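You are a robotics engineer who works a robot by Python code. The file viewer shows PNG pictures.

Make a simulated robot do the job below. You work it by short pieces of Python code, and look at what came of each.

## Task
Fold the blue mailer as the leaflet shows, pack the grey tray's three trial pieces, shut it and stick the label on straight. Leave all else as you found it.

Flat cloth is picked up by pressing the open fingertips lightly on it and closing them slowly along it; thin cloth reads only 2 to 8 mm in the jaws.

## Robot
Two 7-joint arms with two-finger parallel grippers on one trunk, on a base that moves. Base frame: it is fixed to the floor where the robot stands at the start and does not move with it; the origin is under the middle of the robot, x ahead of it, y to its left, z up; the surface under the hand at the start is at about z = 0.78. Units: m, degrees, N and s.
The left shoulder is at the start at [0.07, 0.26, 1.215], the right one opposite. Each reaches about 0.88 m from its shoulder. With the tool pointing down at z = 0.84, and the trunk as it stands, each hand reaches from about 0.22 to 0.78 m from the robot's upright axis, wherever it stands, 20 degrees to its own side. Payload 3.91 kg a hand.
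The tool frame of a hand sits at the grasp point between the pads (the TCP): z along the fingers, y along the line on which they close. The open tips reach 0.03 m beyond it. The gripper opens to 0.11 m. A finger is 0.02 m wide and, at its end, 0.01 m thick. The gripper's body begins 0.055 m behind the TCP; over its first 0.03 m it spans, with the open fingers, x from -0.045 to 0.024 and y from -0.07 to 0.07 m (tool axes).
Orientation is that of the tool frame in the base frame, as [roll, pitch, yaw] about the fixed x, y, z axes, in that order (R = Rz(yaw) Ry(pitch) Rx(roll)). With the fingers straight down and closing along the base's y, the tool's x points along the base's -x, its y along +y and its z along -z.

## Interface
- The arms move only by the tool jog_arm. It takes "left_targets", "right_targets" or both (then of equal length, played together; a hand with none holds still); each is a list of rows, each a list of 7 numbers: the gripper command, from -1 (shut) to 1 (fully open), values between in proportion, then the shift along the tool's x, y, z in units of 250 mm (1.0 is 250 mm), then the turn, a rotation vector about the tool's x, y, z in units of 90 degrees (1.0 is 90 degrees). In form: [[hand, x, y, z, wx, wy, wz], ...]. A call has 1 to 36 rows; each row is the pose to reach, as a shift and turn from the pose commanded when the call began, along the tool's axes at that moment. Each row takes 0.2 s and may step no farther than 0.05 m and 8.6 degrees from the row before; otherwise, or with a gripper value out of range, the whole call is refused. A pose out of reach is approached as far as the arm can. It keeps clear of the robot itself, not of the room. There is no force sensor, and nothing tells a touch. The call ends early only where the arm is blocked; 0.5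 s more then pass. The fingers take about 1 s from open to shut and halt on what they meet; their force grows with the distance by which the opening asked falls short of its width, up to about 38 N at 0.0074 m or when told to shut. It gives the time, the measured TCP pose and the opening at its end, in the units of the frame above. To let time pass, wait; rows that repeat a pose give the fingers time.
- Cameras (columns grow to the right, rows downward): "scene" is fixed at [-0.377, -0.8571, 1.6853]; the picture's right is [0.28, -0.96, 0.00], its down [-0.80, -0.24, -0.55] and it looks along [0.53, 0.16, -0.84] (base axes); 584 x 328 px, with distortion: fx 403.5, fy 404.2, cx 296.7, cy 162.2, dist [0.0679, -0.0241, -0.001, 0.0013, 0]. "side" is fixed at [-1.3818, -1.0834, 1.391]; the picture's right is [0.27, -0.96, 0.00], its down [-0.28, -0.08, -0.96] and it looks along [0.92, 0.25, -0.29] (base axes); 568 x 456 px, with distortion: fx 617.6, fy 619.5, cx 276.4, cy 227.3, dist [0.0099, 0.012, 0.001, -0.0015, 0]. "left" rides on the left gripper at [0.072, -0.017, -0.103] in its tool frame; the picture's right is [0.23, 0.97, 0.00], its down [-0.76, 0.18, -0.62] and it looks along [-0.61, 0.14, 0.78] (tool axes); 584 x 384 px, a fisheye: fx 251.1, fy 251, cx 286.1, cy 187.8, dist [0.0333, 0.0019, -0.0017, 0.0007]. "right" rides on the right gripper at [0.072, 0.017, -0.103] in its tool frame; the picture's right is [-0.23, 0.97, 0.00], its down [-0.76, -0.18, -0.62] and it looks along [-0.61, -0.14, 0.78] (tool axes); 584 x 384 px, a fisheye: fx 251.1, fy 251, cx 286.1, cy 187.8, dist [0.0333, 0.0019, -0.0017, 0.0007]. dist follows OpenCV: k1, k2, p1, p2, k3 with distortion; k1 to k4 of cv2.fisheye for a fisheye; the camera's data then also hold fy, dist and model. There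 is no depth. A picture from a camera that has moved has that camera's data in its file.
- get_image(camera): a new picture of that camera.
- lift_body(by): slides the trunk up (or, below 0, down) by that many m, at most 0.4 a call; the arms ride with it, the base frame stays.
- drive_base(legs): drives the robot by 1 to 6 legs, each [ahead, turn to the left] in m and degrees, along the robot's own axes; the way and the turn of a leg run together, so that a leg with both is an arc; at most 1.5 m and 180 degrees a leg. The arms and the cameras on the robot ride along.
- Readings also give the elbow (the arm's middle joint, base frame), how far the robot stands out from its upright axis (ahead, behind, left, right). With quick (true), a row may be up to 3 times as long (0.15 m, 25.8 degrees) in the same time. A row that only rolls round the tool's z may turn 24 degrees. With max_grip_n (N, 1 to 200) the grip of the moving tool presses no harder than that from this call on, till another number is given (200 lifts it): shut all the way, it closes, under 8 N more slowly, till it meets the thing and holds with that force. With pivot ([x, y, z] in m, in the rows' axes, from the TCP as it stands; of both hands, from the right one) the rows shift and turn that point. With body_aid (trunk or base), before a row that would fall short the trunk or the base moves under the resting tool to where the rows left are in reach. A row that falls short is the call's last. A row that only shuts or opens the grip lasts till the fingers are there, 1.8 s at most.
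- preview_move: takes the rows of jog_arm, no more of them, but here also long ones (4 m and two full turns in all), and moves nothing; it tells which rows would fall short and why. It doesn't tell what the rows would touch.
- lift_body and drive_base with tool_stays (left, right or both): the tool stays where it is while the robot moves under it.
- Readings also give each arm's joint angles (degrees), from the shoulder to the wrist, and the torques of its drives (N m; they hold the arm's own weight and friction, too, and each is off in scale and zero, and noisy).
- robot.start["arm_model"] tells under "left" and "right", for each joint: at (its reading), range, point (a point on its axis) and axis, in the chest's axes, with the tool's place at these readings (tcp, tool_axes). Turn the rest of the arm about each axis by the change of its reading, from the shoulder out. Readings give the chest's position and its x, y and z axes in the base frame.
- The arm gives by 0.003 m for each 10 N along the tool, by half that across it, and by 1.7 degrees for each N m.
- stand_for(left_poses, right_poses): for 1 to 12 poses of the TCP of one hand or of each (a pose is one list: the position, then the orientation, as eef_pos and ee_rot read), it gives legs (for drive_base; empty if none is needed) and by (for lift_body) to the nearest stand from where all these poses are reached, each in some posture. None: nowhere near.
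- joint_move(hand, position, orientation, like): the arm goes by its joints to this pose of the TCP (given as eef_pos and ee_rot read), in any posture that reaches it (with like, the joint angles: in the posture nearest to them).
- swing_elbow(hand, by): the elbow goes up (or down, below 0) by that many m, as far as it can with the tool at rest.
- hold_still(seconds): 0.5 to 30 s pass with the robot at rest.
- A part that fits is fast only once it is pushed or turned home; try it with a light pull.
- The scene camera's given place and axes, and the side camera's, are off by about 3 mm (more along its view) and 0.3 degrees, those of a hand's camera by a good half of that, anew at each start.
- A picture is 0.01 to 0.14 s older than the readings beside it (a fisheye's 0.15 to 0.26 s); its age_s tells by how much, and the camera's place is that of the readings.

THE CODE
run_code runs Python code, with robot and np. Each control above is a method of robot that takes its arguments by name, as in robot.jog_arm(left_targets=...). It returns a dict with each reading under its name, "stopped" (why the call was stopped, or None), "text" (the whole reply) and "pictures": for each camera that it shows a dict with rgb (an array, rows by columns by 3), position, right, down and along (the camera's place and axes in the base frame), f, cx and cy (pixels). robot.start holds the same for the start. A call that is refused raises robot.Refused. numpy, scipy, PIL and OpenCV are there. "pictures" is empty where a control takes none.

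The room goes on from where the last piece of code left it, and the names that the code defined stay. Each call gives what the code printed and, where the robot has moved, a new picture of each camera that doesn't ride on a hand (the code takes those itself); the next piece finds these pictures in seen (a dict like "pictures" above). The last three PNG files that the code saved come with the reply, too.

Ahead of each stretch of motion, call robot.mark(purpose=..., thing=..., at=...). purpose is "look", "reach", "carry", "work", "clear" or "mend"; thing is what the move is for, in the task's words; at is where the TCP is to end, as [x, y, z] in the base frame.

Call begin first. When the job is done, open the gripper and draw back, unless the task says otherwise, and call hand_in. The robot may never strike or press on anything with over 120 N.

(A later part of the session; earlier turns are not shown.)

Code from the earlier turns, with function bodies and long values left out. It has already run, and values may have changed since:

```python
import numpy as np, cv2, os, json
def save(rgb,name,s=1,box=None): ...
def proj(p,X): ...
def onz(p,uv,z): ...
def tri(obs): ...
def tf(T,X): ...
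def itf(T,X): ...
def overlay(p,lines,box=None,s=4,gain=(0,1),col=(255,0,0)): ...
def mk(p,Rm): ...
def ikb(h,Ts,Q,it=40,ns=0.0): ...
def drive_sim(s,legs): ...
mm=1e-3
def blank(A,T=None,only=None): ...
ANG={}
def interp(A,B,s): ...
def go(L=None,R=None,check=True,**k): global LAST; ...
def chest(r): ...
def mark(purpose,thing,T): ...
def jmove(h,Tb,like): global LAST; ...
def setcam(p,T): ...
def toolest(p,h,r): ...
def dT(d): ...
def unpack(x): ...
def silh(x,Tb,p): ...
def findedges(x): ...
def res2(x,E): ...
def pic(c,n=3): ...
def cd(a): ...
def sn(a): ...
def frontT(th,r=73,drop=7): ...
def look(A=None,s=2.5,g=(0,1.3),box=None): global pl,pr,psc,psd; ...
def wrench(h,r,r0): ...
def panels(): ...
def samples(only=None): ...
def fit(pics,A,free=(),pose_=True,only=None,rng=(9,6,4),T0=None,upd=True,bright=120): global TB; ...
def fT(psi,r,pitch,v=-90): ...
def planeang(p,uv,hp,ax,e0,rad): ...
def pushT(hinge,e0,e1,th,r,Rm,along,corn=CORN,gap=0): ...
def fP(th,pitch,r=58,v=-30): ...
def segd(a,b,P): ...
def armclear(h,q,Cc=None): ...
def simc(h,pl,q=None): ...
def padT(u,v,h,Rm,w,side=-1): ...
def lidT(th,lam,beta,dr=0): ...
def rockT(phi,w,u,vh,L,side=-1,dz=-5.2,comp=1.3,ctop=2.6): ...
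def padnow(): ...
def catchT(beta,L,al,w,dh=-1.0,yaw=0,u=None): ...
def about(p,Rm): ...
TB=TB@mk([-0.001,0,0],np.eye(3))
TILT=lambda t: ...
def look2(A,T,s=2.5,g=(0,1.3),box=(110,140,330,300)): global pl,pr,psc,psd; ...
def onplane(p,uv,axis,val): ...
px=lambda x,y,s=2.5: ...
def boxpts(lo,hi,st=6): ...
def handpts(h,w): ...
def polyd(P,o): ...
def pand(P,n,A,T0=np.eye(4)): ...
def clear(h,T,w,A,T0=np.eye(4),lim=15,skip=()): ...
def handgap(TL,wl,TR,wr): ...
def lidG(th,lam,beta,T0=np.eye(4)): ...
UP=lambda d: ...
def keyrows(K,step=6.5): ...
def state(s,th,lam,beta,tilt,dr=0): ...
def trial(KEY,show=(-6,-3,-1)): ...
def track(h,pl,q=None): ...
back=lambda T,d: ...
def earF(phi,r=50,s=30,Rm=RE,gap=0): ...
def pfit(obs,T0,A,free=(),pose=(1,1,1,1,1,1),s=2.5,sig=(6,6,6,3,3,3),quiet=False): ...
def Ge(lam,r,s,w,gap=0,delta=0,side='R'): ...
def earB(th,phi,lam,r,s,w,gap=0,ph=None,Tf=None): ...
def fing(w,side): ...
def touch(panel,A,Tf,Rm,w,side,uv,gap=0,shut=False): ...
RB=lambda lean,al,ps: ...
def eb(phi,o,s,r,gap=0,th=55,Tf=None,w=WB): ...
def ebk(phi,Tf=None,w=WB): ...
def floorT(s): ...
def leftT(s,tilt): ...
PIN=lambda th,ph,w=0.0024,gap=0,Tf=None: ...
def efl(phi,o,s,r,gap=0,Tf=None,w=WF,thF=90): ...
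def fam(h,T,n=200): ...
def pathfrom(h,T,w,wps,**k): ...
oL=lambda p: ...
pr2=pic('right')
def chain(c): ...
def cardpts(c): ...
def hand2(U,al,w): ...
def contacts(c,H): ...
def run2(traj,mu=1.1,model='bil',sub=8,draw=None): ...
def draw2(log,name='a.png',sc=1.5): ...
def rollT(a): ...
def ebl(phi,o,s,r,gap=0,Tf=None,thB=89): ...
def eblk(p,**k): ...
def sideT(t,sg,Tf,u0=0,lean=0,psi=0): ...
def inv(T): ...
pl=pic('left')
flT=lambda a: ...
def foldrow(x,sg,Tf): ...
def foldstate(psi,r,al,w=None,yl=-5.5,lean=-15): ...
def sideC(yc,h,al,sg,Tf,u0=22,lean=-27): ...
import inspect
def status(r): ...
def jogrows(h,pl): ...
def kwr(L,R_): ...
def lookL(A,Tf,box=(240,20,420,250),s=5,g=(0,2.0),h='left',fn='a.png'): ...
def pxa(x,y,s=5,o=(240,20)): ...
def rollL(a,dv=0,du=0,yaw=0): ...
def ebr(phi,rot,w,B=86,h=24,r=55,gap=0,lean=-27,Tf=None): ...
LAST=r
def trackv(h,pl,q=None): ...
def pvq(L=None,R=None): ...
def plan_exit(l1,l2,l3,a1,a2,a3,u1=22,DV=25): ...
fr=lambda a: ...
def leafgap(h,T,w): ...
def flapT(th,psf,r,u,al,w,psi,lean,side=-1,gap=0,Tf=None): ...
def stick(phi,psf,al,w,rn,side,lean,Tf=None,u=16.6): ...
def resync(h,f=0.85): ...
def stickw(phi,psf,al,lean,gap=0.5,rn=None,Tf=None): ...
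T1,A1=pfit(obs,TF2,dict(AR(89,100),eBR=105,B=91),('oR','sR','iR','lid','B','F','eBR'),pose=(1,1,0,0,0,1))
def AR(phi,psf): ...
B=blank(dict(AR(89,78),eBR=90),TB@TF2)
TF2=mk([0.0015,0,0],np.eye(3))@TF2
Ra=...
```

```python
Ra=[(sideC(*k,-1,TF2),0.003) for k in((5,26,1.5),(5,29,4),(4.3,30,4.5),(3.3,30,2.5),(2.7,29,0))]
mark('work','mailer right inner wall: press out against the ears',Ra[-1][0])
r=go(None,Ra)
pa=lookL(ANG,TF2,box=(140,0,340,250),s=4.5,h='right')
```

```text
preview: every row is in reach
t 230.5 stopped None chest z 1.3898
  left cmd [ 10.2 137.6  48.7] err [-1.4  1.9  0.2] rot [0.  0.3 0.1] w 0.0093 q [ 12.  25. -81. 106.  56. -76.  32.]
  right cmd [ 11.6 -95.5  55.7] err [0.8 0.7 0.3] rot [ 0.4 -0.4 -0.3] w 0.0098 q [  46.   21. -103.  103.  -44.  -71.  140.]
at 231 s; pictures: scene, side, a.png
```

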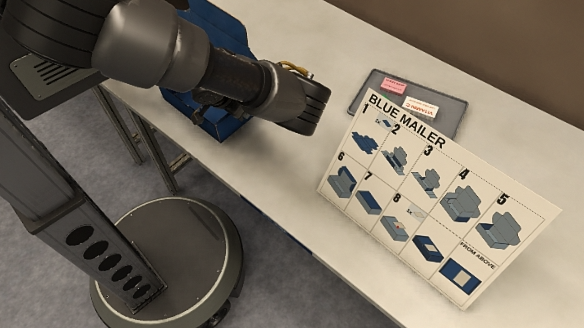

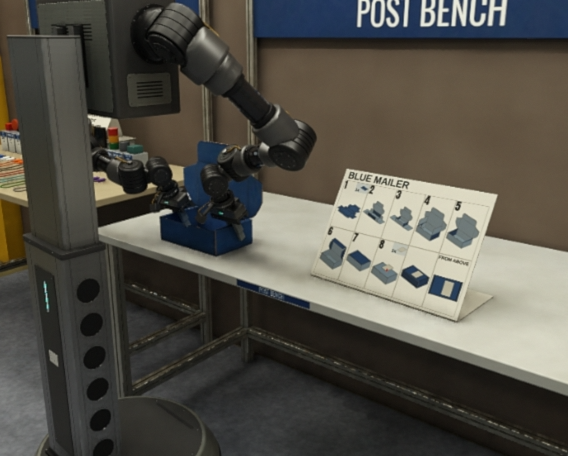

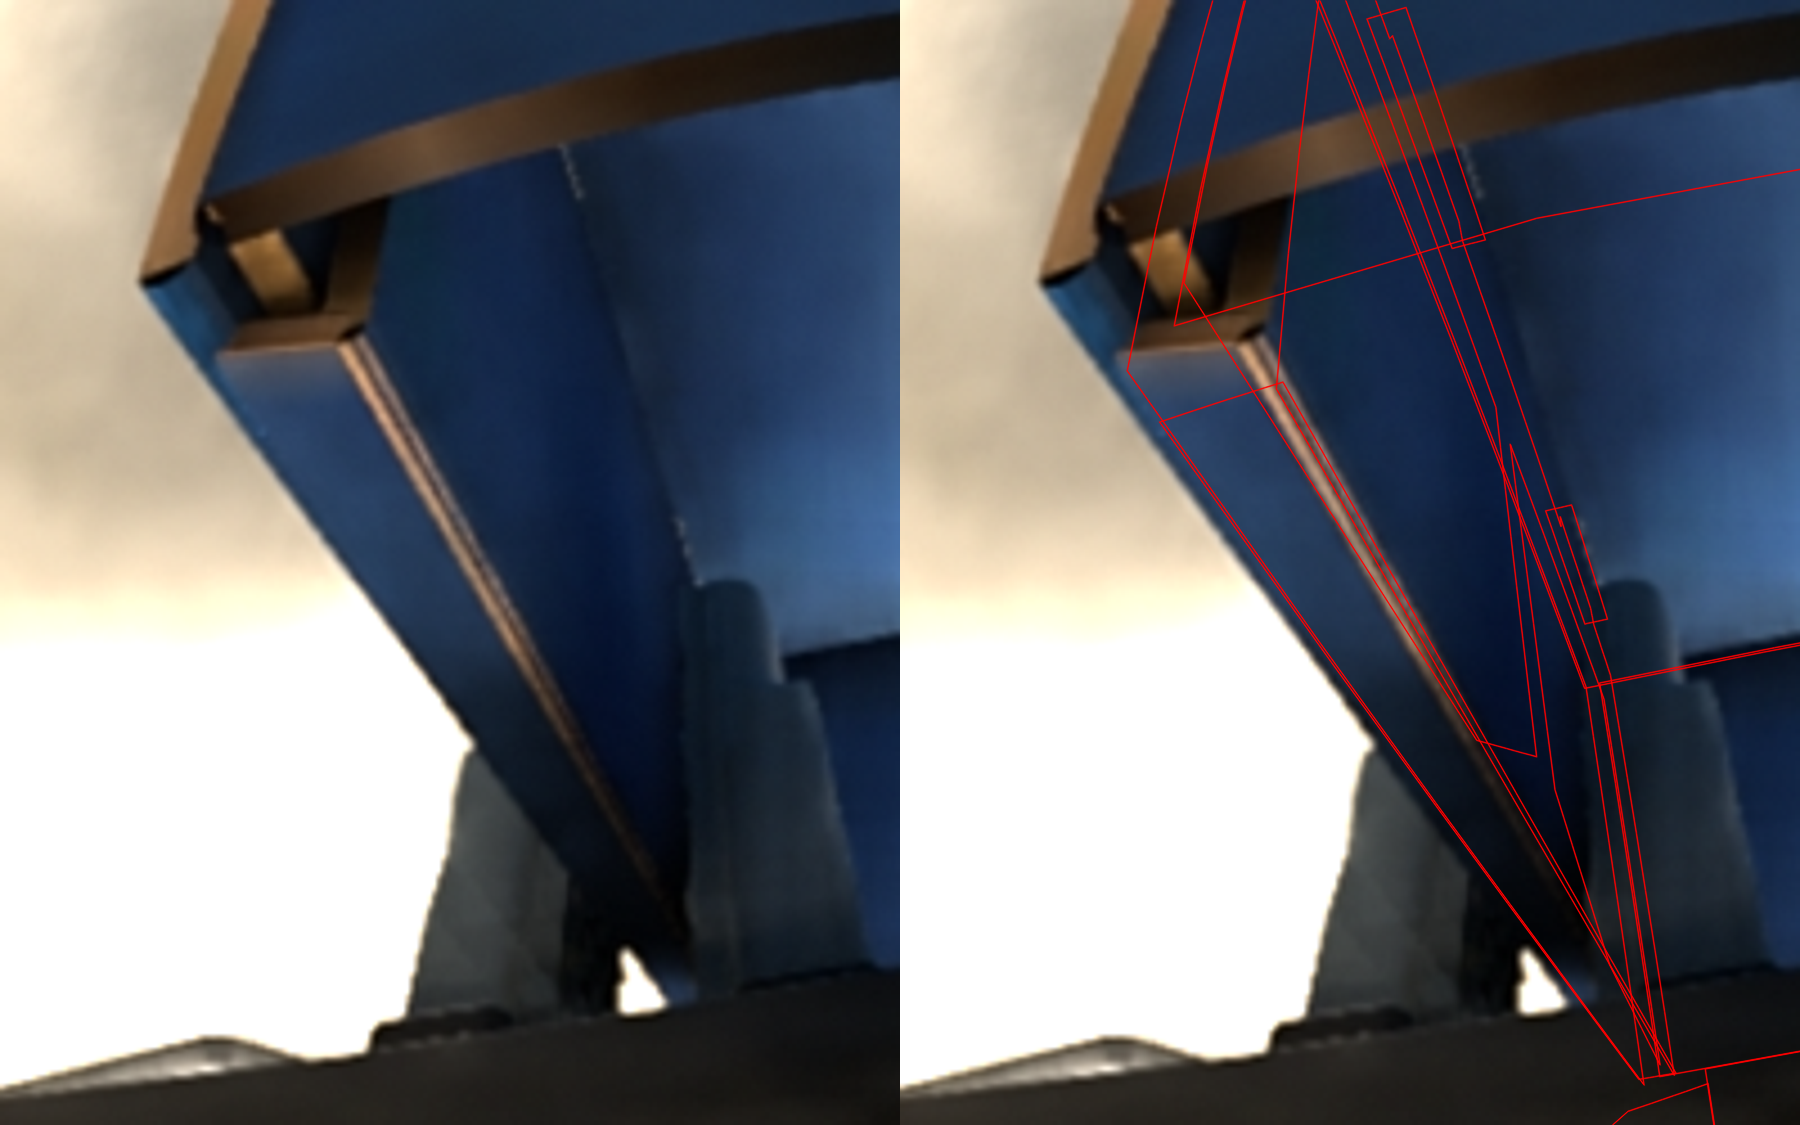

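```python
Ra=[(sideC(*k,-1,TF2),0.003) for k in((1.8,28.7,-1.3),(0.9,28.2,-2.5),(0.4,27.5,-3.2))]
r=go(None,Ra)
pa=lookL(ANG,TF2,box=(140,0,340,250),s=4.5,h='right')
```

```text
preview: every row is in reach
t 231.7 stopped None chest z 1.3897
  left cmd [ 10.2 137.6  48.7] err [-1.2  2.1  0.2] rot [0.1 0.3 0.1] w 0.0093 q [ 12.  25. -81. 106.  56. -76.  32.]
  right cmd [ 11.6 -96.3  54.2] err [0.5 1.5 1.6] rot [ 1.8 -0.2  0. ] w 0.0089 q [ 43.  20. -98. 102. -50. -73. 141.]
at 232 s; pictures: scene, side, a.png
```

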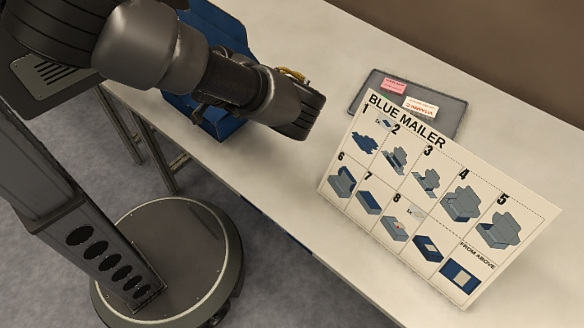

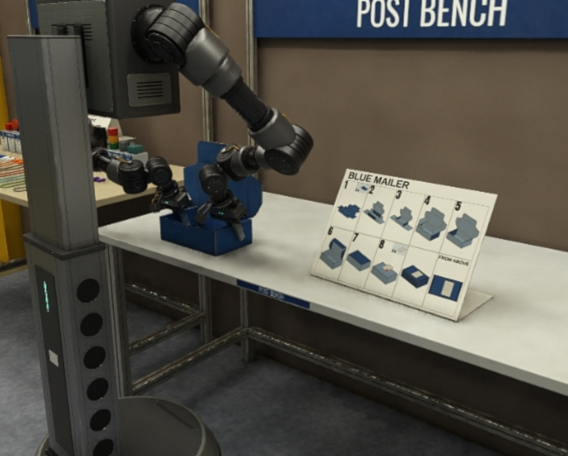

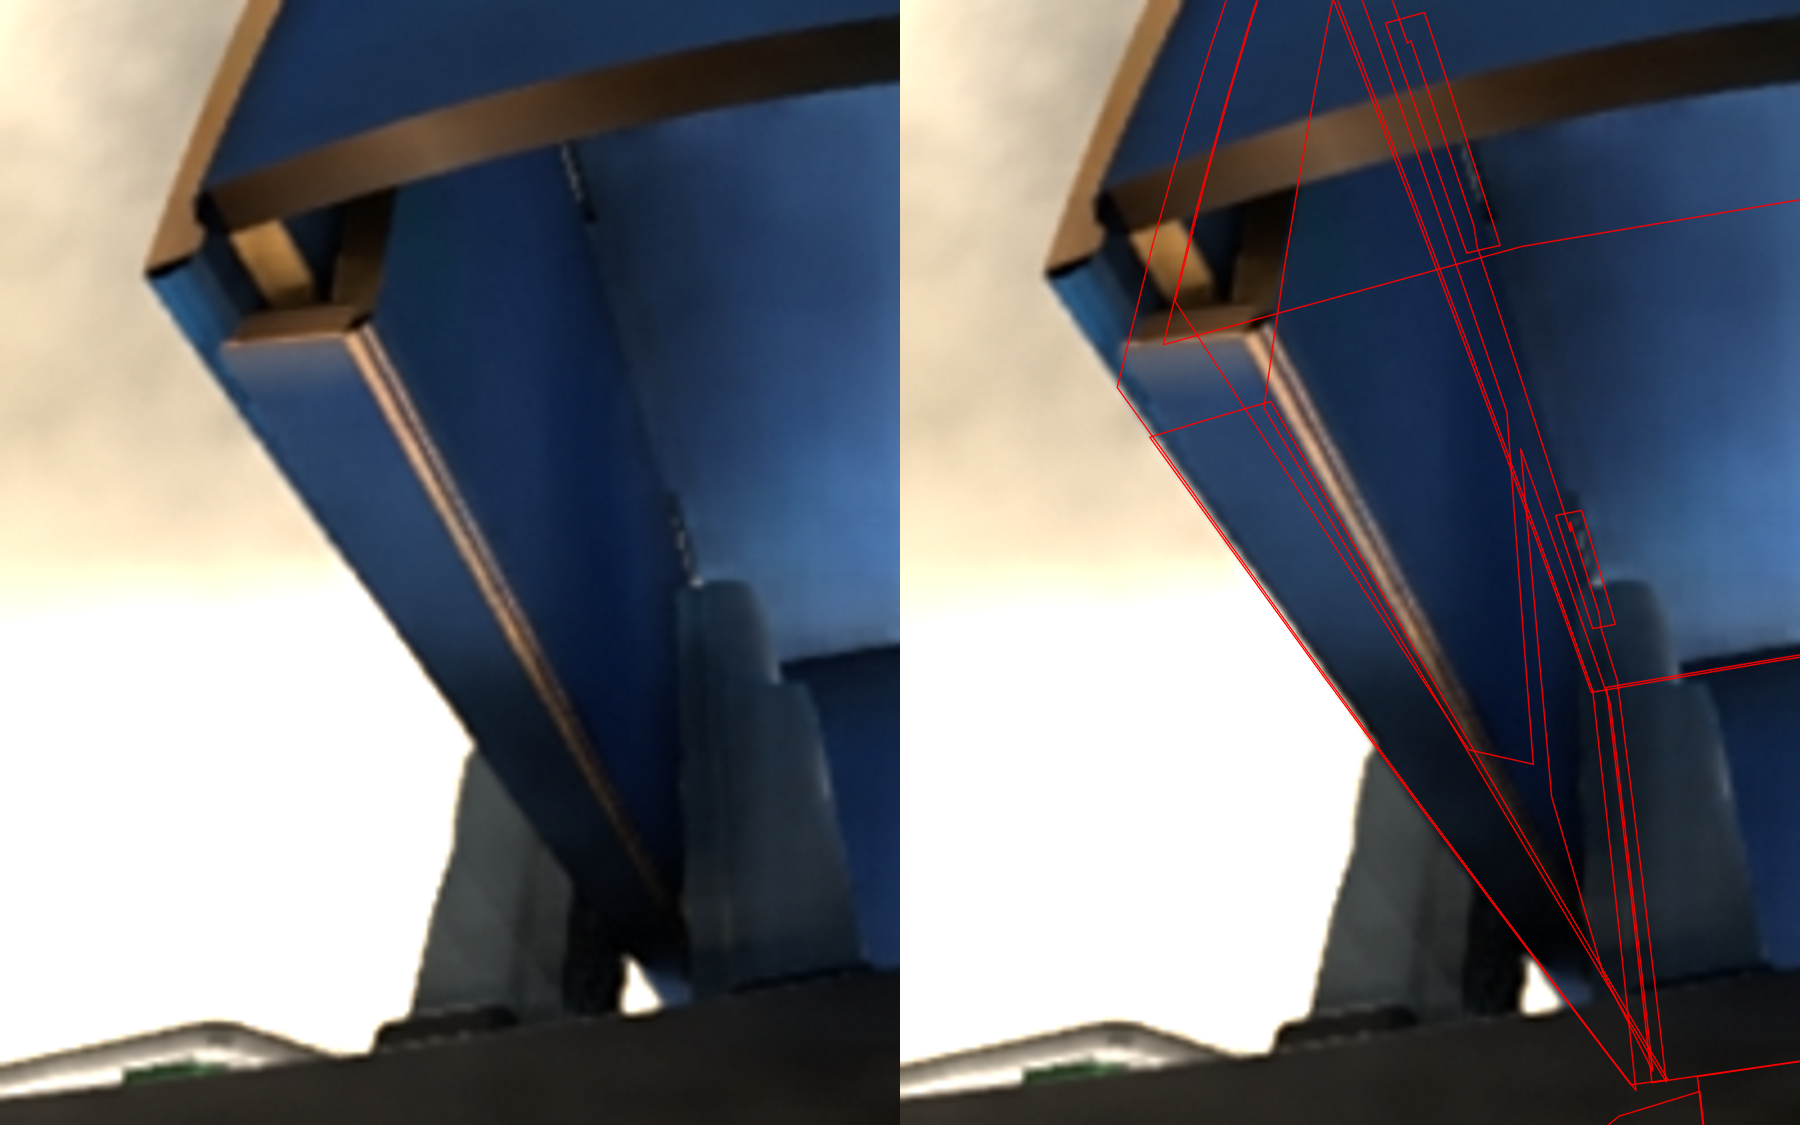

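```python
Ra=[(sideC(*k,-1,TF2),0.009) for k in((0.6,24,-3),(0.8,19,-2.7),(1,14,-2.5),(1,9,-2.3),(1,5.5,-2.2),(1,3,-2.2))]
mark('work','right side wall: press tabs into their slots',Ra[-1][0])
r=go(None,Ra)
pa=lookL(ANG,TF2,box=(140,0,340,250),s=4.5,h='right',fn='b.png')
Ra=[(sideC(2.0,4.5,-1.2,-1,TF2),0.02),(sideC(3.0,8.5,-0.5,-1,TF2),0.024),(sideC(3.3,14,0,-1,TF2),0.024),(sideC(3.5,20,0,-1,TF2),0.024),(sideC(3.5,26,0,-1,TF2),0.024)]
mark('work','right side wall: check that the tabs hold',Ra[-1][0])
r=go(None,Ra)
pa=lookL(ANG,TF2,box=(140,0,340,250),s=4.5,h='right')
```

```text
preview: every row is in reach
t 233.3 stopped None chest z 1.3891
  left cmd [ 10.2 137.6  48.7] err [-0.9  1.6 -1.3] rot [0.  0.2 0.2] w 0.0093 q [ 11.  24. -80. 106.  56. -76.  32.]
  right cmd [ 11.6 -96.2  29.7] err [-0.4  1.2  8.4] rot [0.9 0.6 0. ] w 0.0101 q [  45.   19. -105.   99.  -42.  -70.  139.]
preview: every row is in reach
t 234.7 stopped None chest z 1.391
  left cmd [ 10.2 137.6  48.7] err [-0.5  1.6 -1.3] rot [-0.   0.2  0.3] w 0.0093 q [ 12.  24. -81. 106.  56. -76.  32.]
  right cmd [ 11.6 -94.7  52.7] err [-0.8 -0.2 -0.5] rot [ 0.2 -0.1 -0. ] w 0.0241 q [  46.   20. -104.  103.  -43.  -71.  140.]
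at 235 s; pictures: scene, side, b.png, a.png
```

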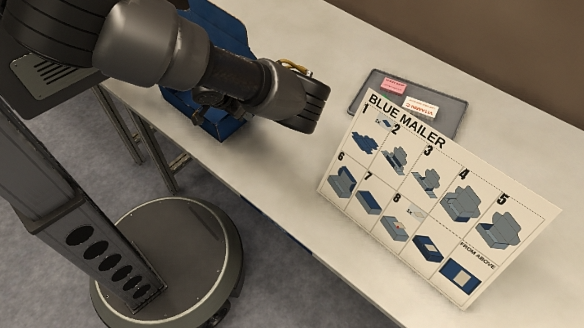

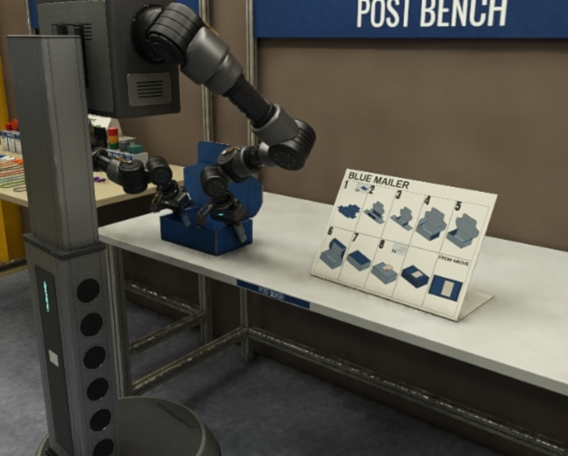

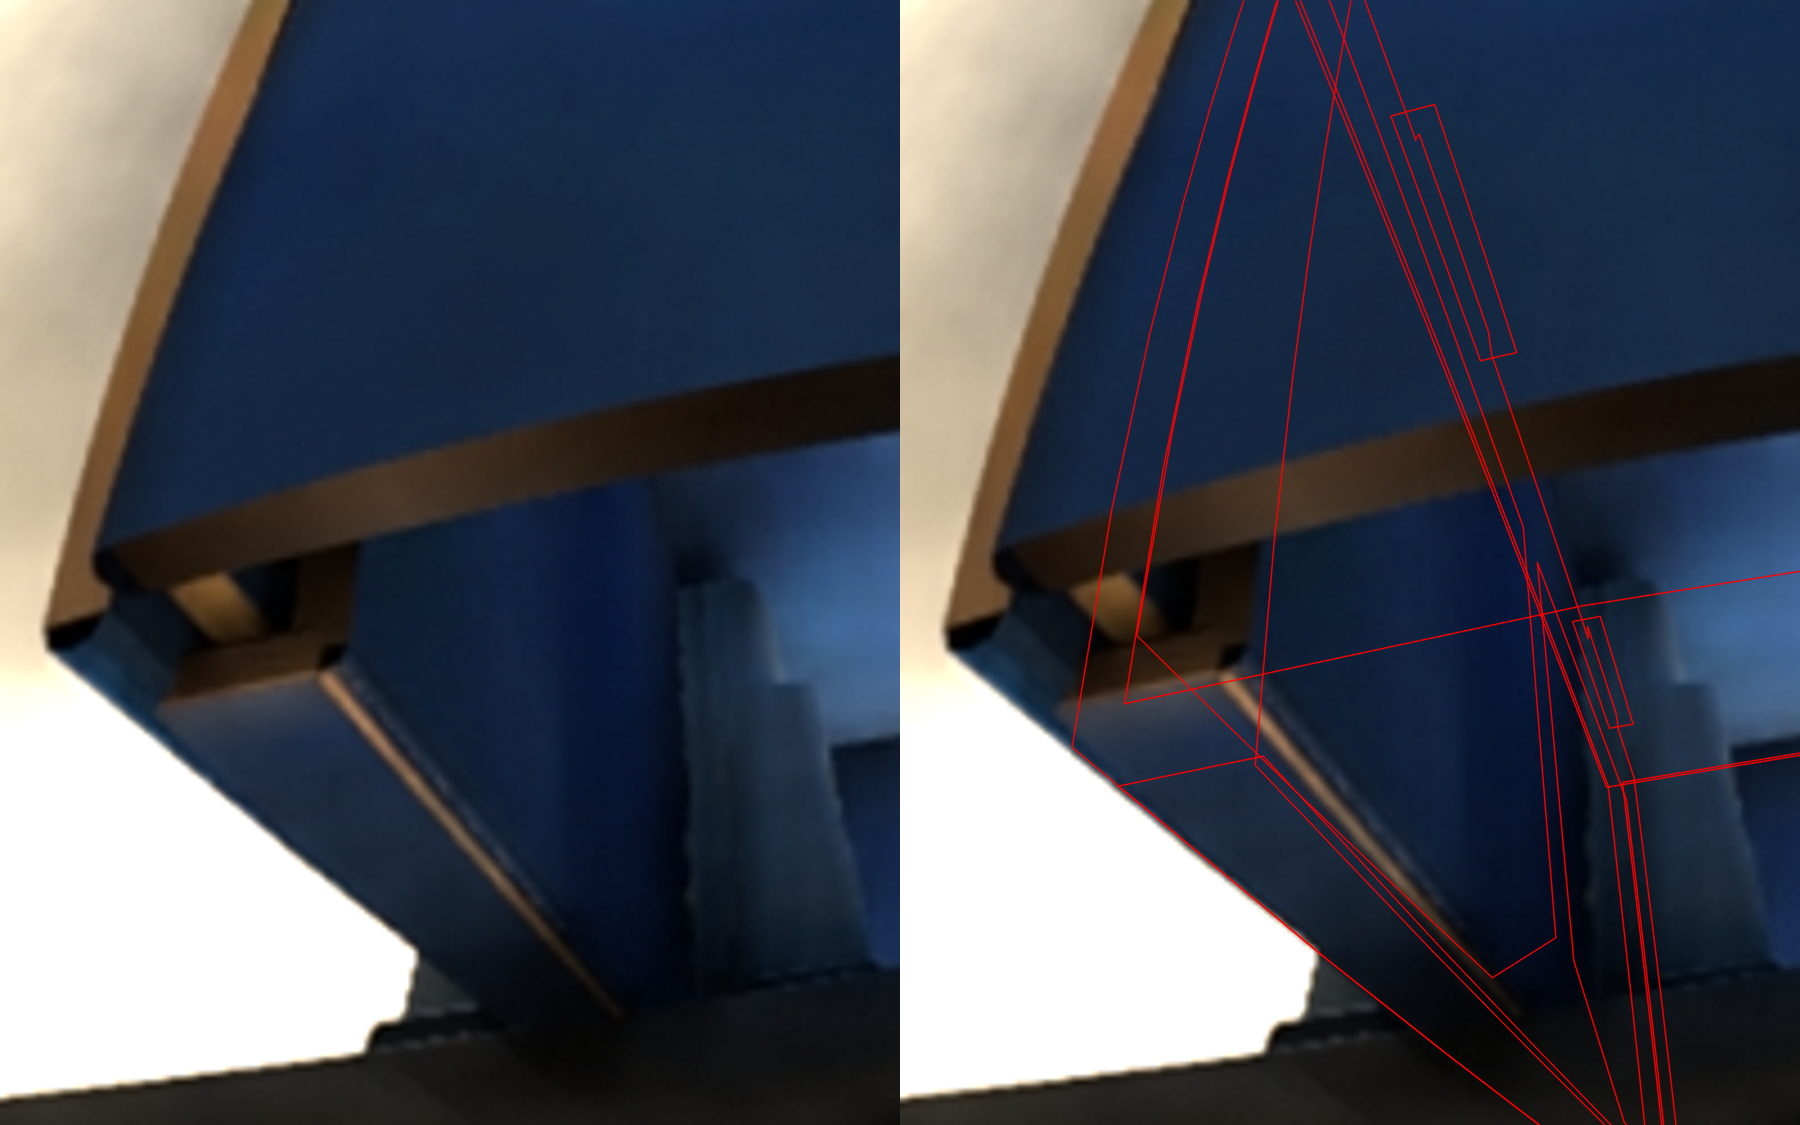

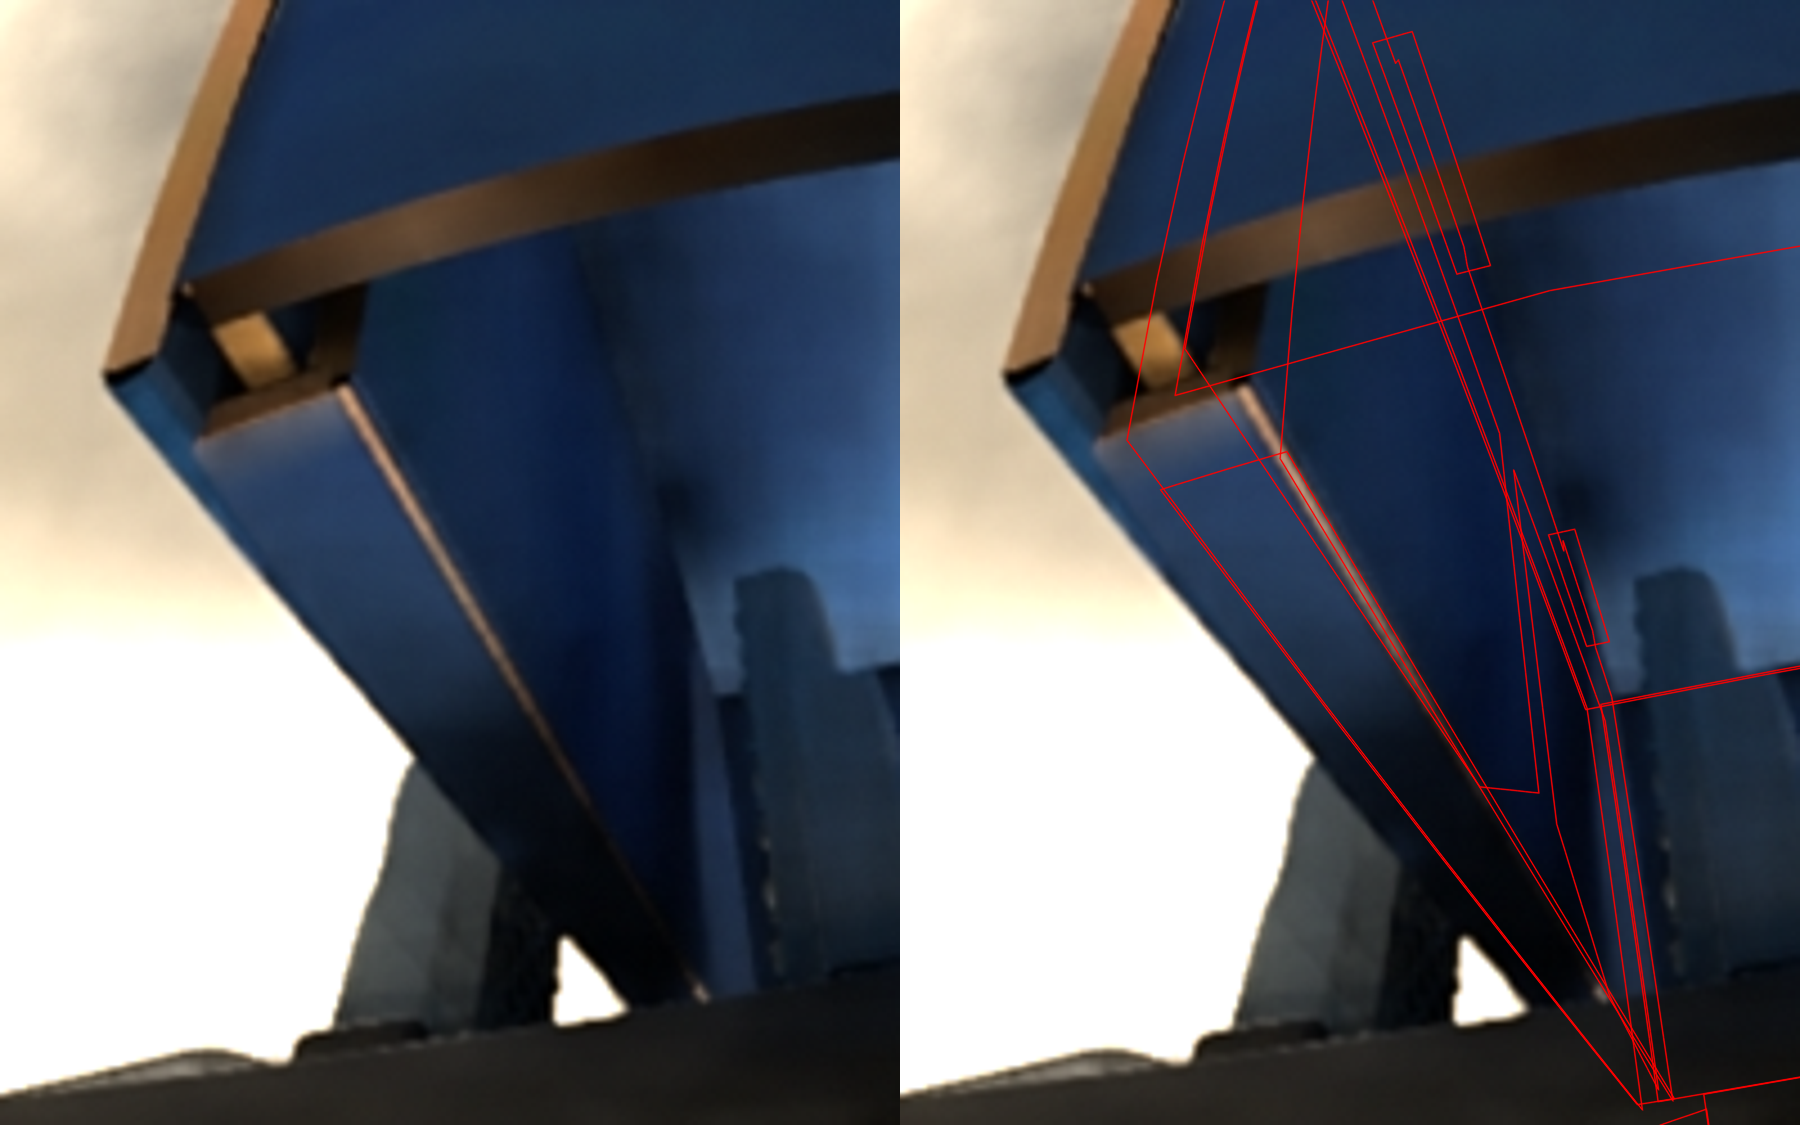

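```python
psc=pic('scene'); psd=pic('side')
ims=[pic('scene') for _ in range(6)]; psa=dict(ims[0]); psa['rgb']=np.mean([np.asarray(i['rgb'],float) for i in ims],0)
save(overlay(psa,[],(335,55,485,150),10,(0,1.1)),'a.png')
save(overlay(pic('right'),[],None,2.5,(0,1.0)),'b.png')
print(TB.round(4))
for n,p in dict(soap=(0.53,-0.89),mints=(0.44,-0.875),vit=(0.46,-0.96)).items(): print(n,(itf(TB,np.array([[p[0],p[1],0.8]]))*1e3).round(0))
print('shoulder',(itf(TB,tf(chest(LAST),np.array([[0.07,-0.26,0]])))*1e3).round(0))
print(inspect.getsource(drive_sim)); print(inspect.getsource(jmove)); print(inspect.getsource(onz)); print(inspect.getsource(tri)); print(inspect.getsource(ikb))
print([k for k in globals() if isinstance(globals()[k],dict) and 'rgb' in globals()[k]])
```

```text
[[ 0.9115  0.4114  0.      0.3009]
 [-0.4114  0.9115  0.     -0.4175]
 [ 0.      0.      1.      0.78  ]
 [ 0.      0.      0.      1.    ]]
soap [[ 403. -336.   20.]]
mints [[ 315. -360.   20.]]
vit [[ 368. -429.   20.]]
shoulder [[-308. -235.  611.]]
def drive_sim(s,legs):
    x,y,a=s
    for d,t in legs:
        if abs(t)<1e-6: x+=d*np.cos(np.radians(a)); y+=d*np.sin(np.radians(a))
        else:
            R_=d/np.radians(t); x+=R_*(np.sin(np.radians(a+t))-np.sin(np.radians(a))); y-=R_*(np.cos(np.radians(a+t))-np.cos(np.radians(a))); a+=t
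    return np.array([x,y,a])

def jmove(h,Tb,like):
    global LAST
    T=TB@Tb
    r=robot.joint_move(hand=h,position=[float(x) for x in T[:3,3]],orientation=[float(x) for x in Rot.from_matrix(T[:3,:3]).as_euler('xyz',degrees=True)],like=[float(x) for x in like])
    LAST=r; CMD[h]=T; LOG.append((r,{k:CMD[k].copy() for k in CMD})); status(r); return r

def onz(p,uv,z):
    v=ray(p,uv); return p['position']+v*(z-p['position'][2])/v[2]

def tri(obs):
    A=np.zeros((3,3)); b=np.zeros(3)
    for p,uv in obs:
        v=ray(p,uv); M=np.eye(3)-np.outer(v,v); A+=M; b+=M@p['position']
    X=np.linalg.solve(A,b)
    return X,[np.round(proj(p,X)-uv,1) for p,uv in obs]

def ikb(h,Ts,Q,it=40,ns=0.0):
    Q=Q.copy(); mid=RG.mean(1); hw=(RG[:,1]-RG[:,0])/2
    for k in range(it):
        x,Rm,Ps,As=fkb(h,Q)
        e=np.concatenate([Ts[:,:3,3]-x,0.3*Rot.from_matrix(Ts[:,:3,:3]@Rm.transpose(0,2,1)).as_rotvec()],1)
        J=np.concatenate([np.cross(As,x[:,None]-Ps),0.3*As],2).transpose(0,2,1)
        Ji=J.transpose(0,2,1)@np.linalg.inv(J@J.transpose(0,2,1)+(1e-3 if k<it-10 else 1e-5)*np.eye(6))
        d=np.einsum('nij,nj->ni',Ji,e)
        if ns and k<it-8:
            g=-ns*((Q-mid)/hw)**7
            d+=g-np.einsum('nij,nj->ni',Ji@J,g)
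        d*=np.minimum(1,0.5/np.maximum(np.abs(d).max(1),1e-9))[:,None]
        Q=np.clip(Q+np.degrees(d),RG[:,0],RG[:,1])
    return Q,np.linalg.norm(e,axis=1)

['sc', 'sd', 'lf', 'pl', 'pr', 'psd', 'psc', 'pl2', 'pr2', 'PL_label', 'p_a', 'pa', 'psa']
at 235 s; pictures: a.png, b.png
```

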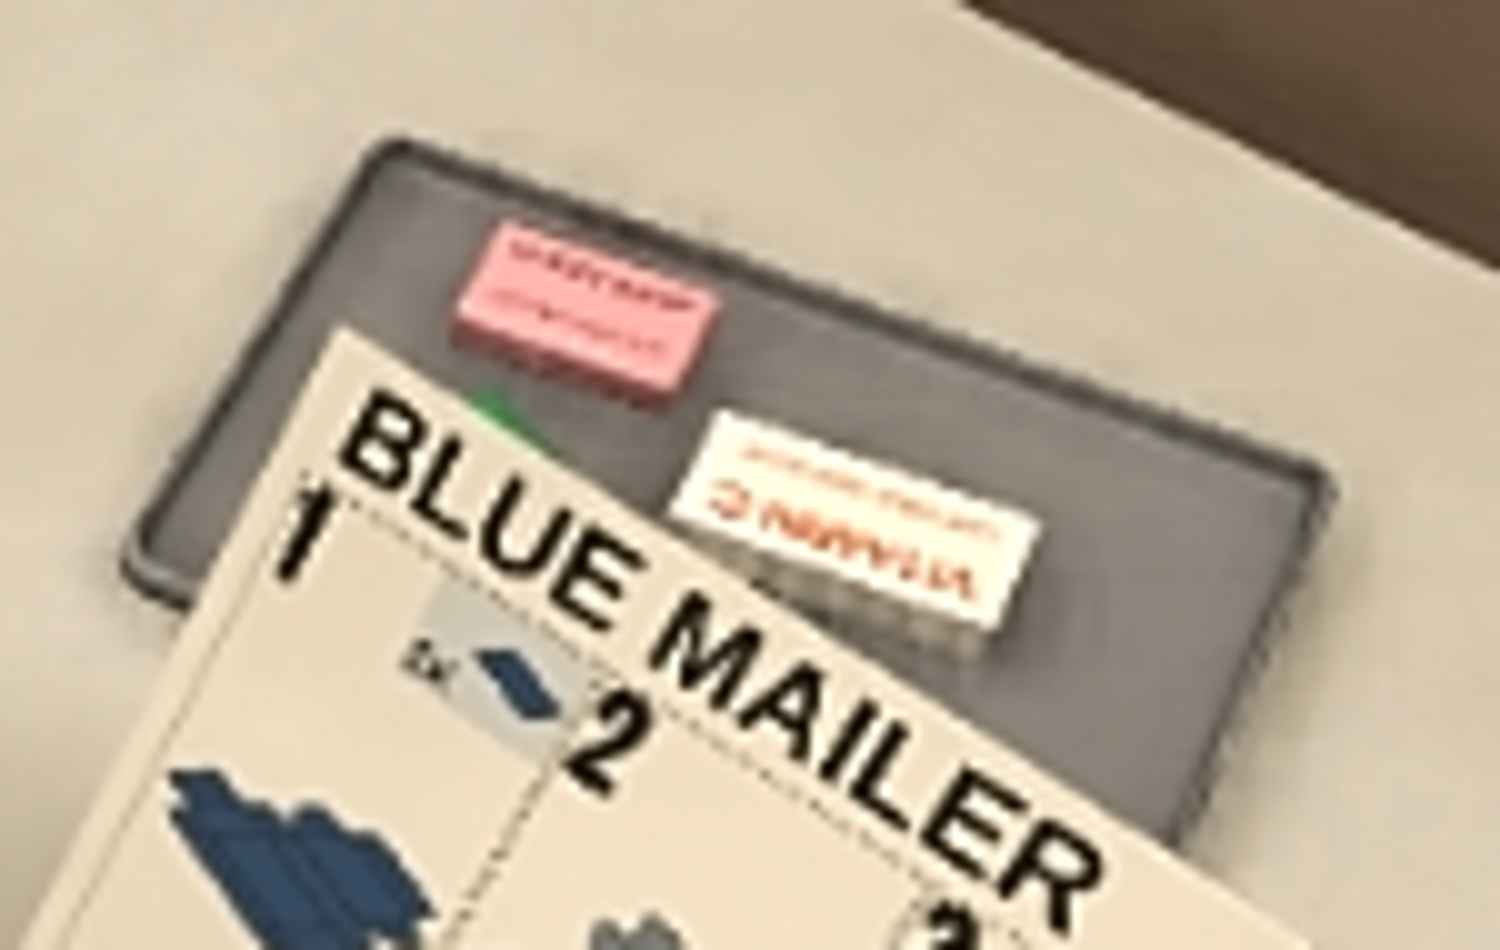

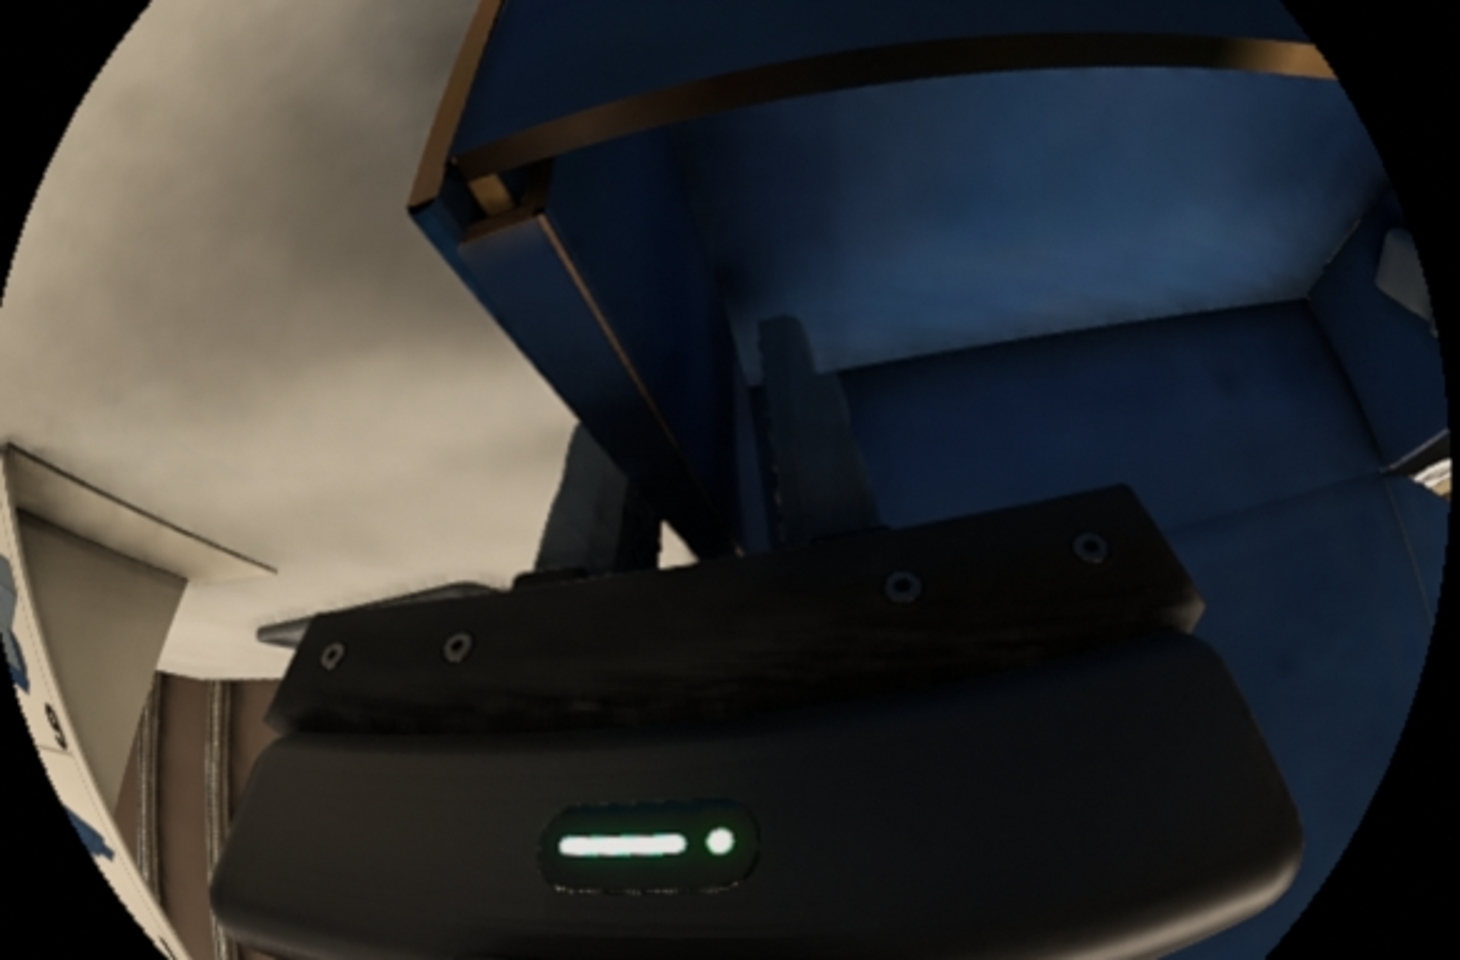

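```python
SP=robot.start['pictures']; print(SP.keys())
tc=np.array([[0.47,-0.92,0.8]])
for k in ['lf','pl2','pr2','PL_label','p_a']:
    p=globals()[k]; print(k,np.round(p['position'],3),proj(p,tc).round(0))
for k in SP: print(k,np.round(SP[k]['position'],3),proj(SP[k],tc).round(0))
save(overlay(SP['right'],[],None,2.5),'a.png'); save(overlay(pr2,[],None,2.5),'b.png')
```

```text
dict_keys(['scene', 'right', 'left', 'side'])
lf [ 0.385 -0.028  1.125] [[-66.  71.]]
pl2 [ 0.308 -0.199  0.884] [[298. 246.]]
pr2 [ 0.179 -0.442  0.874] [[224. 266.]]
PL_label [ 0.472 -0.188  0.933] [[249. 218.]]
p_a [ 0.251 -0.288  0.886] [[ 33. 196.]]
scene [-0.377 -0.857  1.685] [[401. 100.]]
right [ 0.29  -0.502  1.087] [[ 94. 205.]]
left [ 0.386 -0.03   1.126] [[-65.  70.]]
side [-1.382 -1.083  1.391] [[383. 236.]]
at 235 s; pictures: a.png, b.png
```

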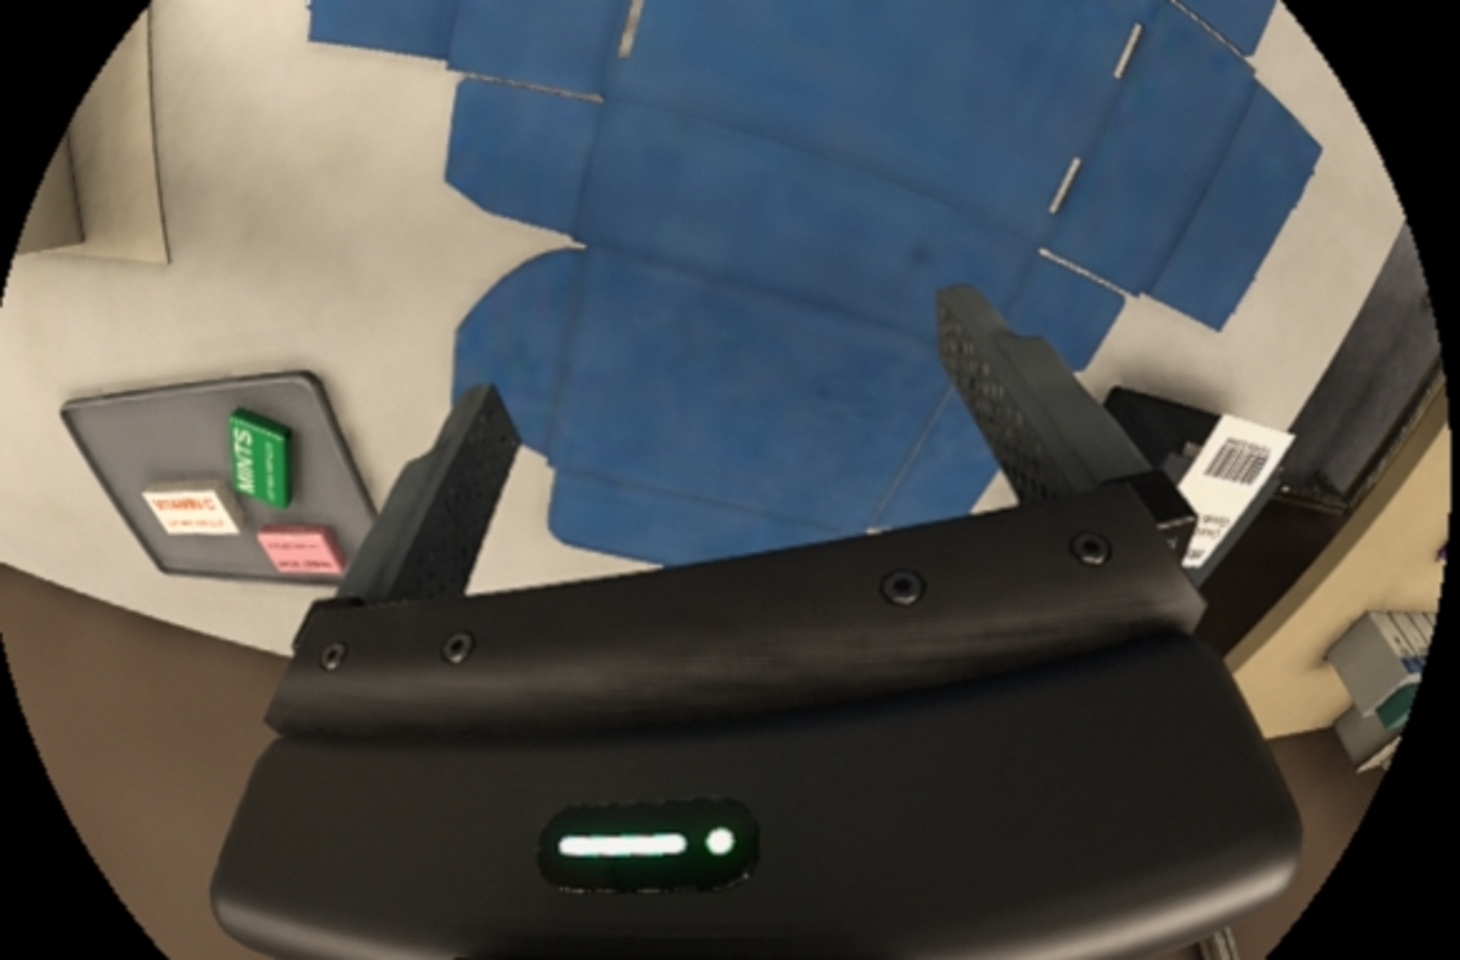

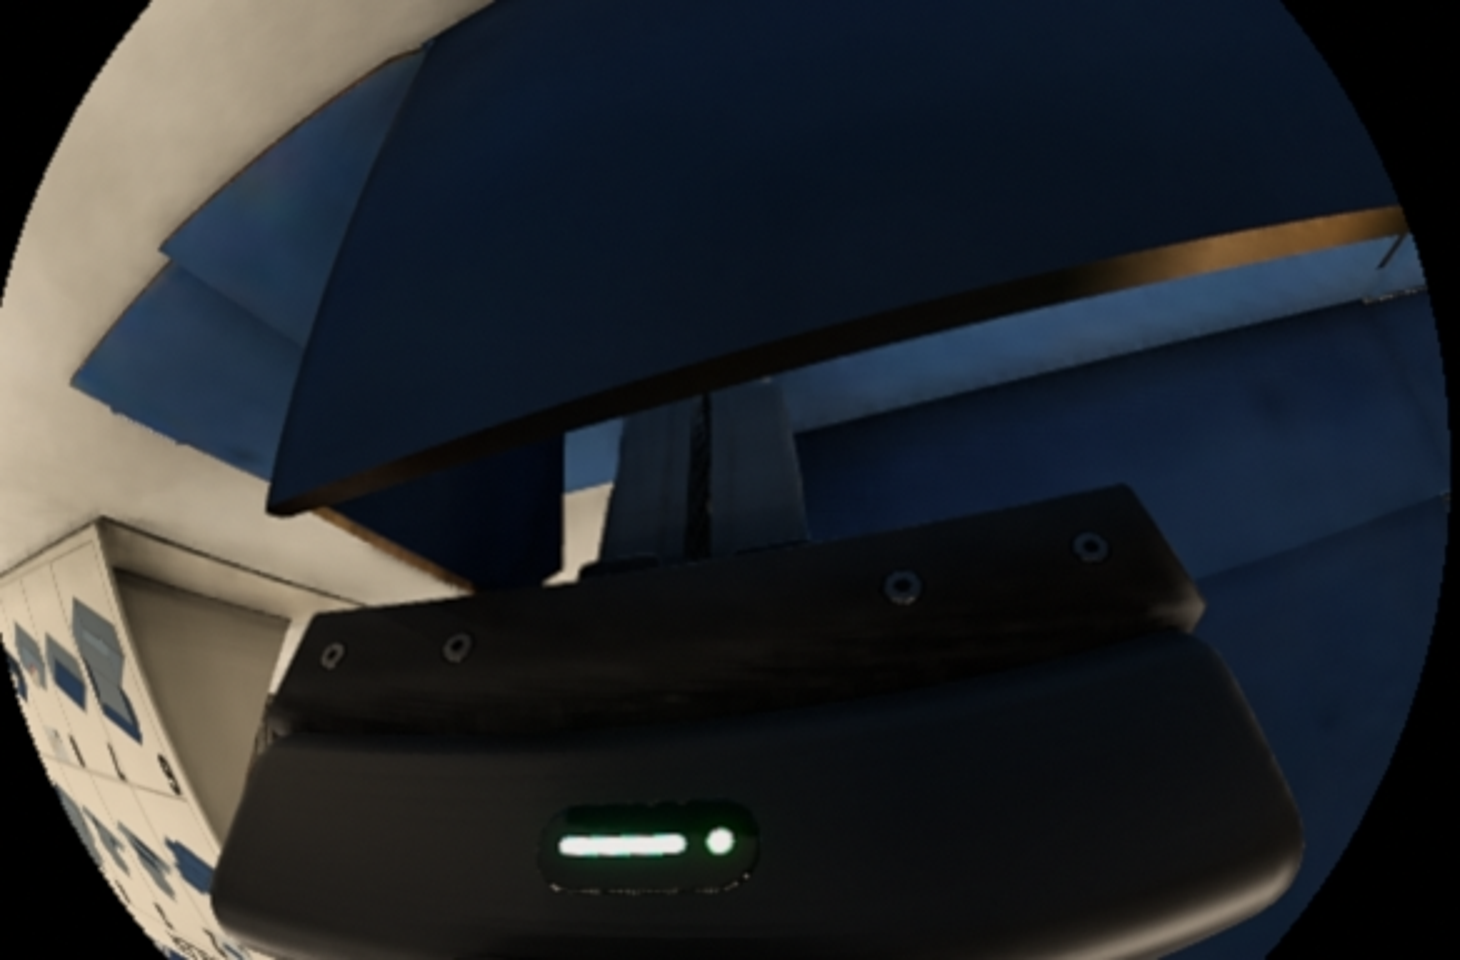

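```python
p0=SP['right']; save(overlay(p0,[],(15,135,165,245),10,(0,1.2)),'a.png')
```

```text
at 235 s; pictures: a.png
```

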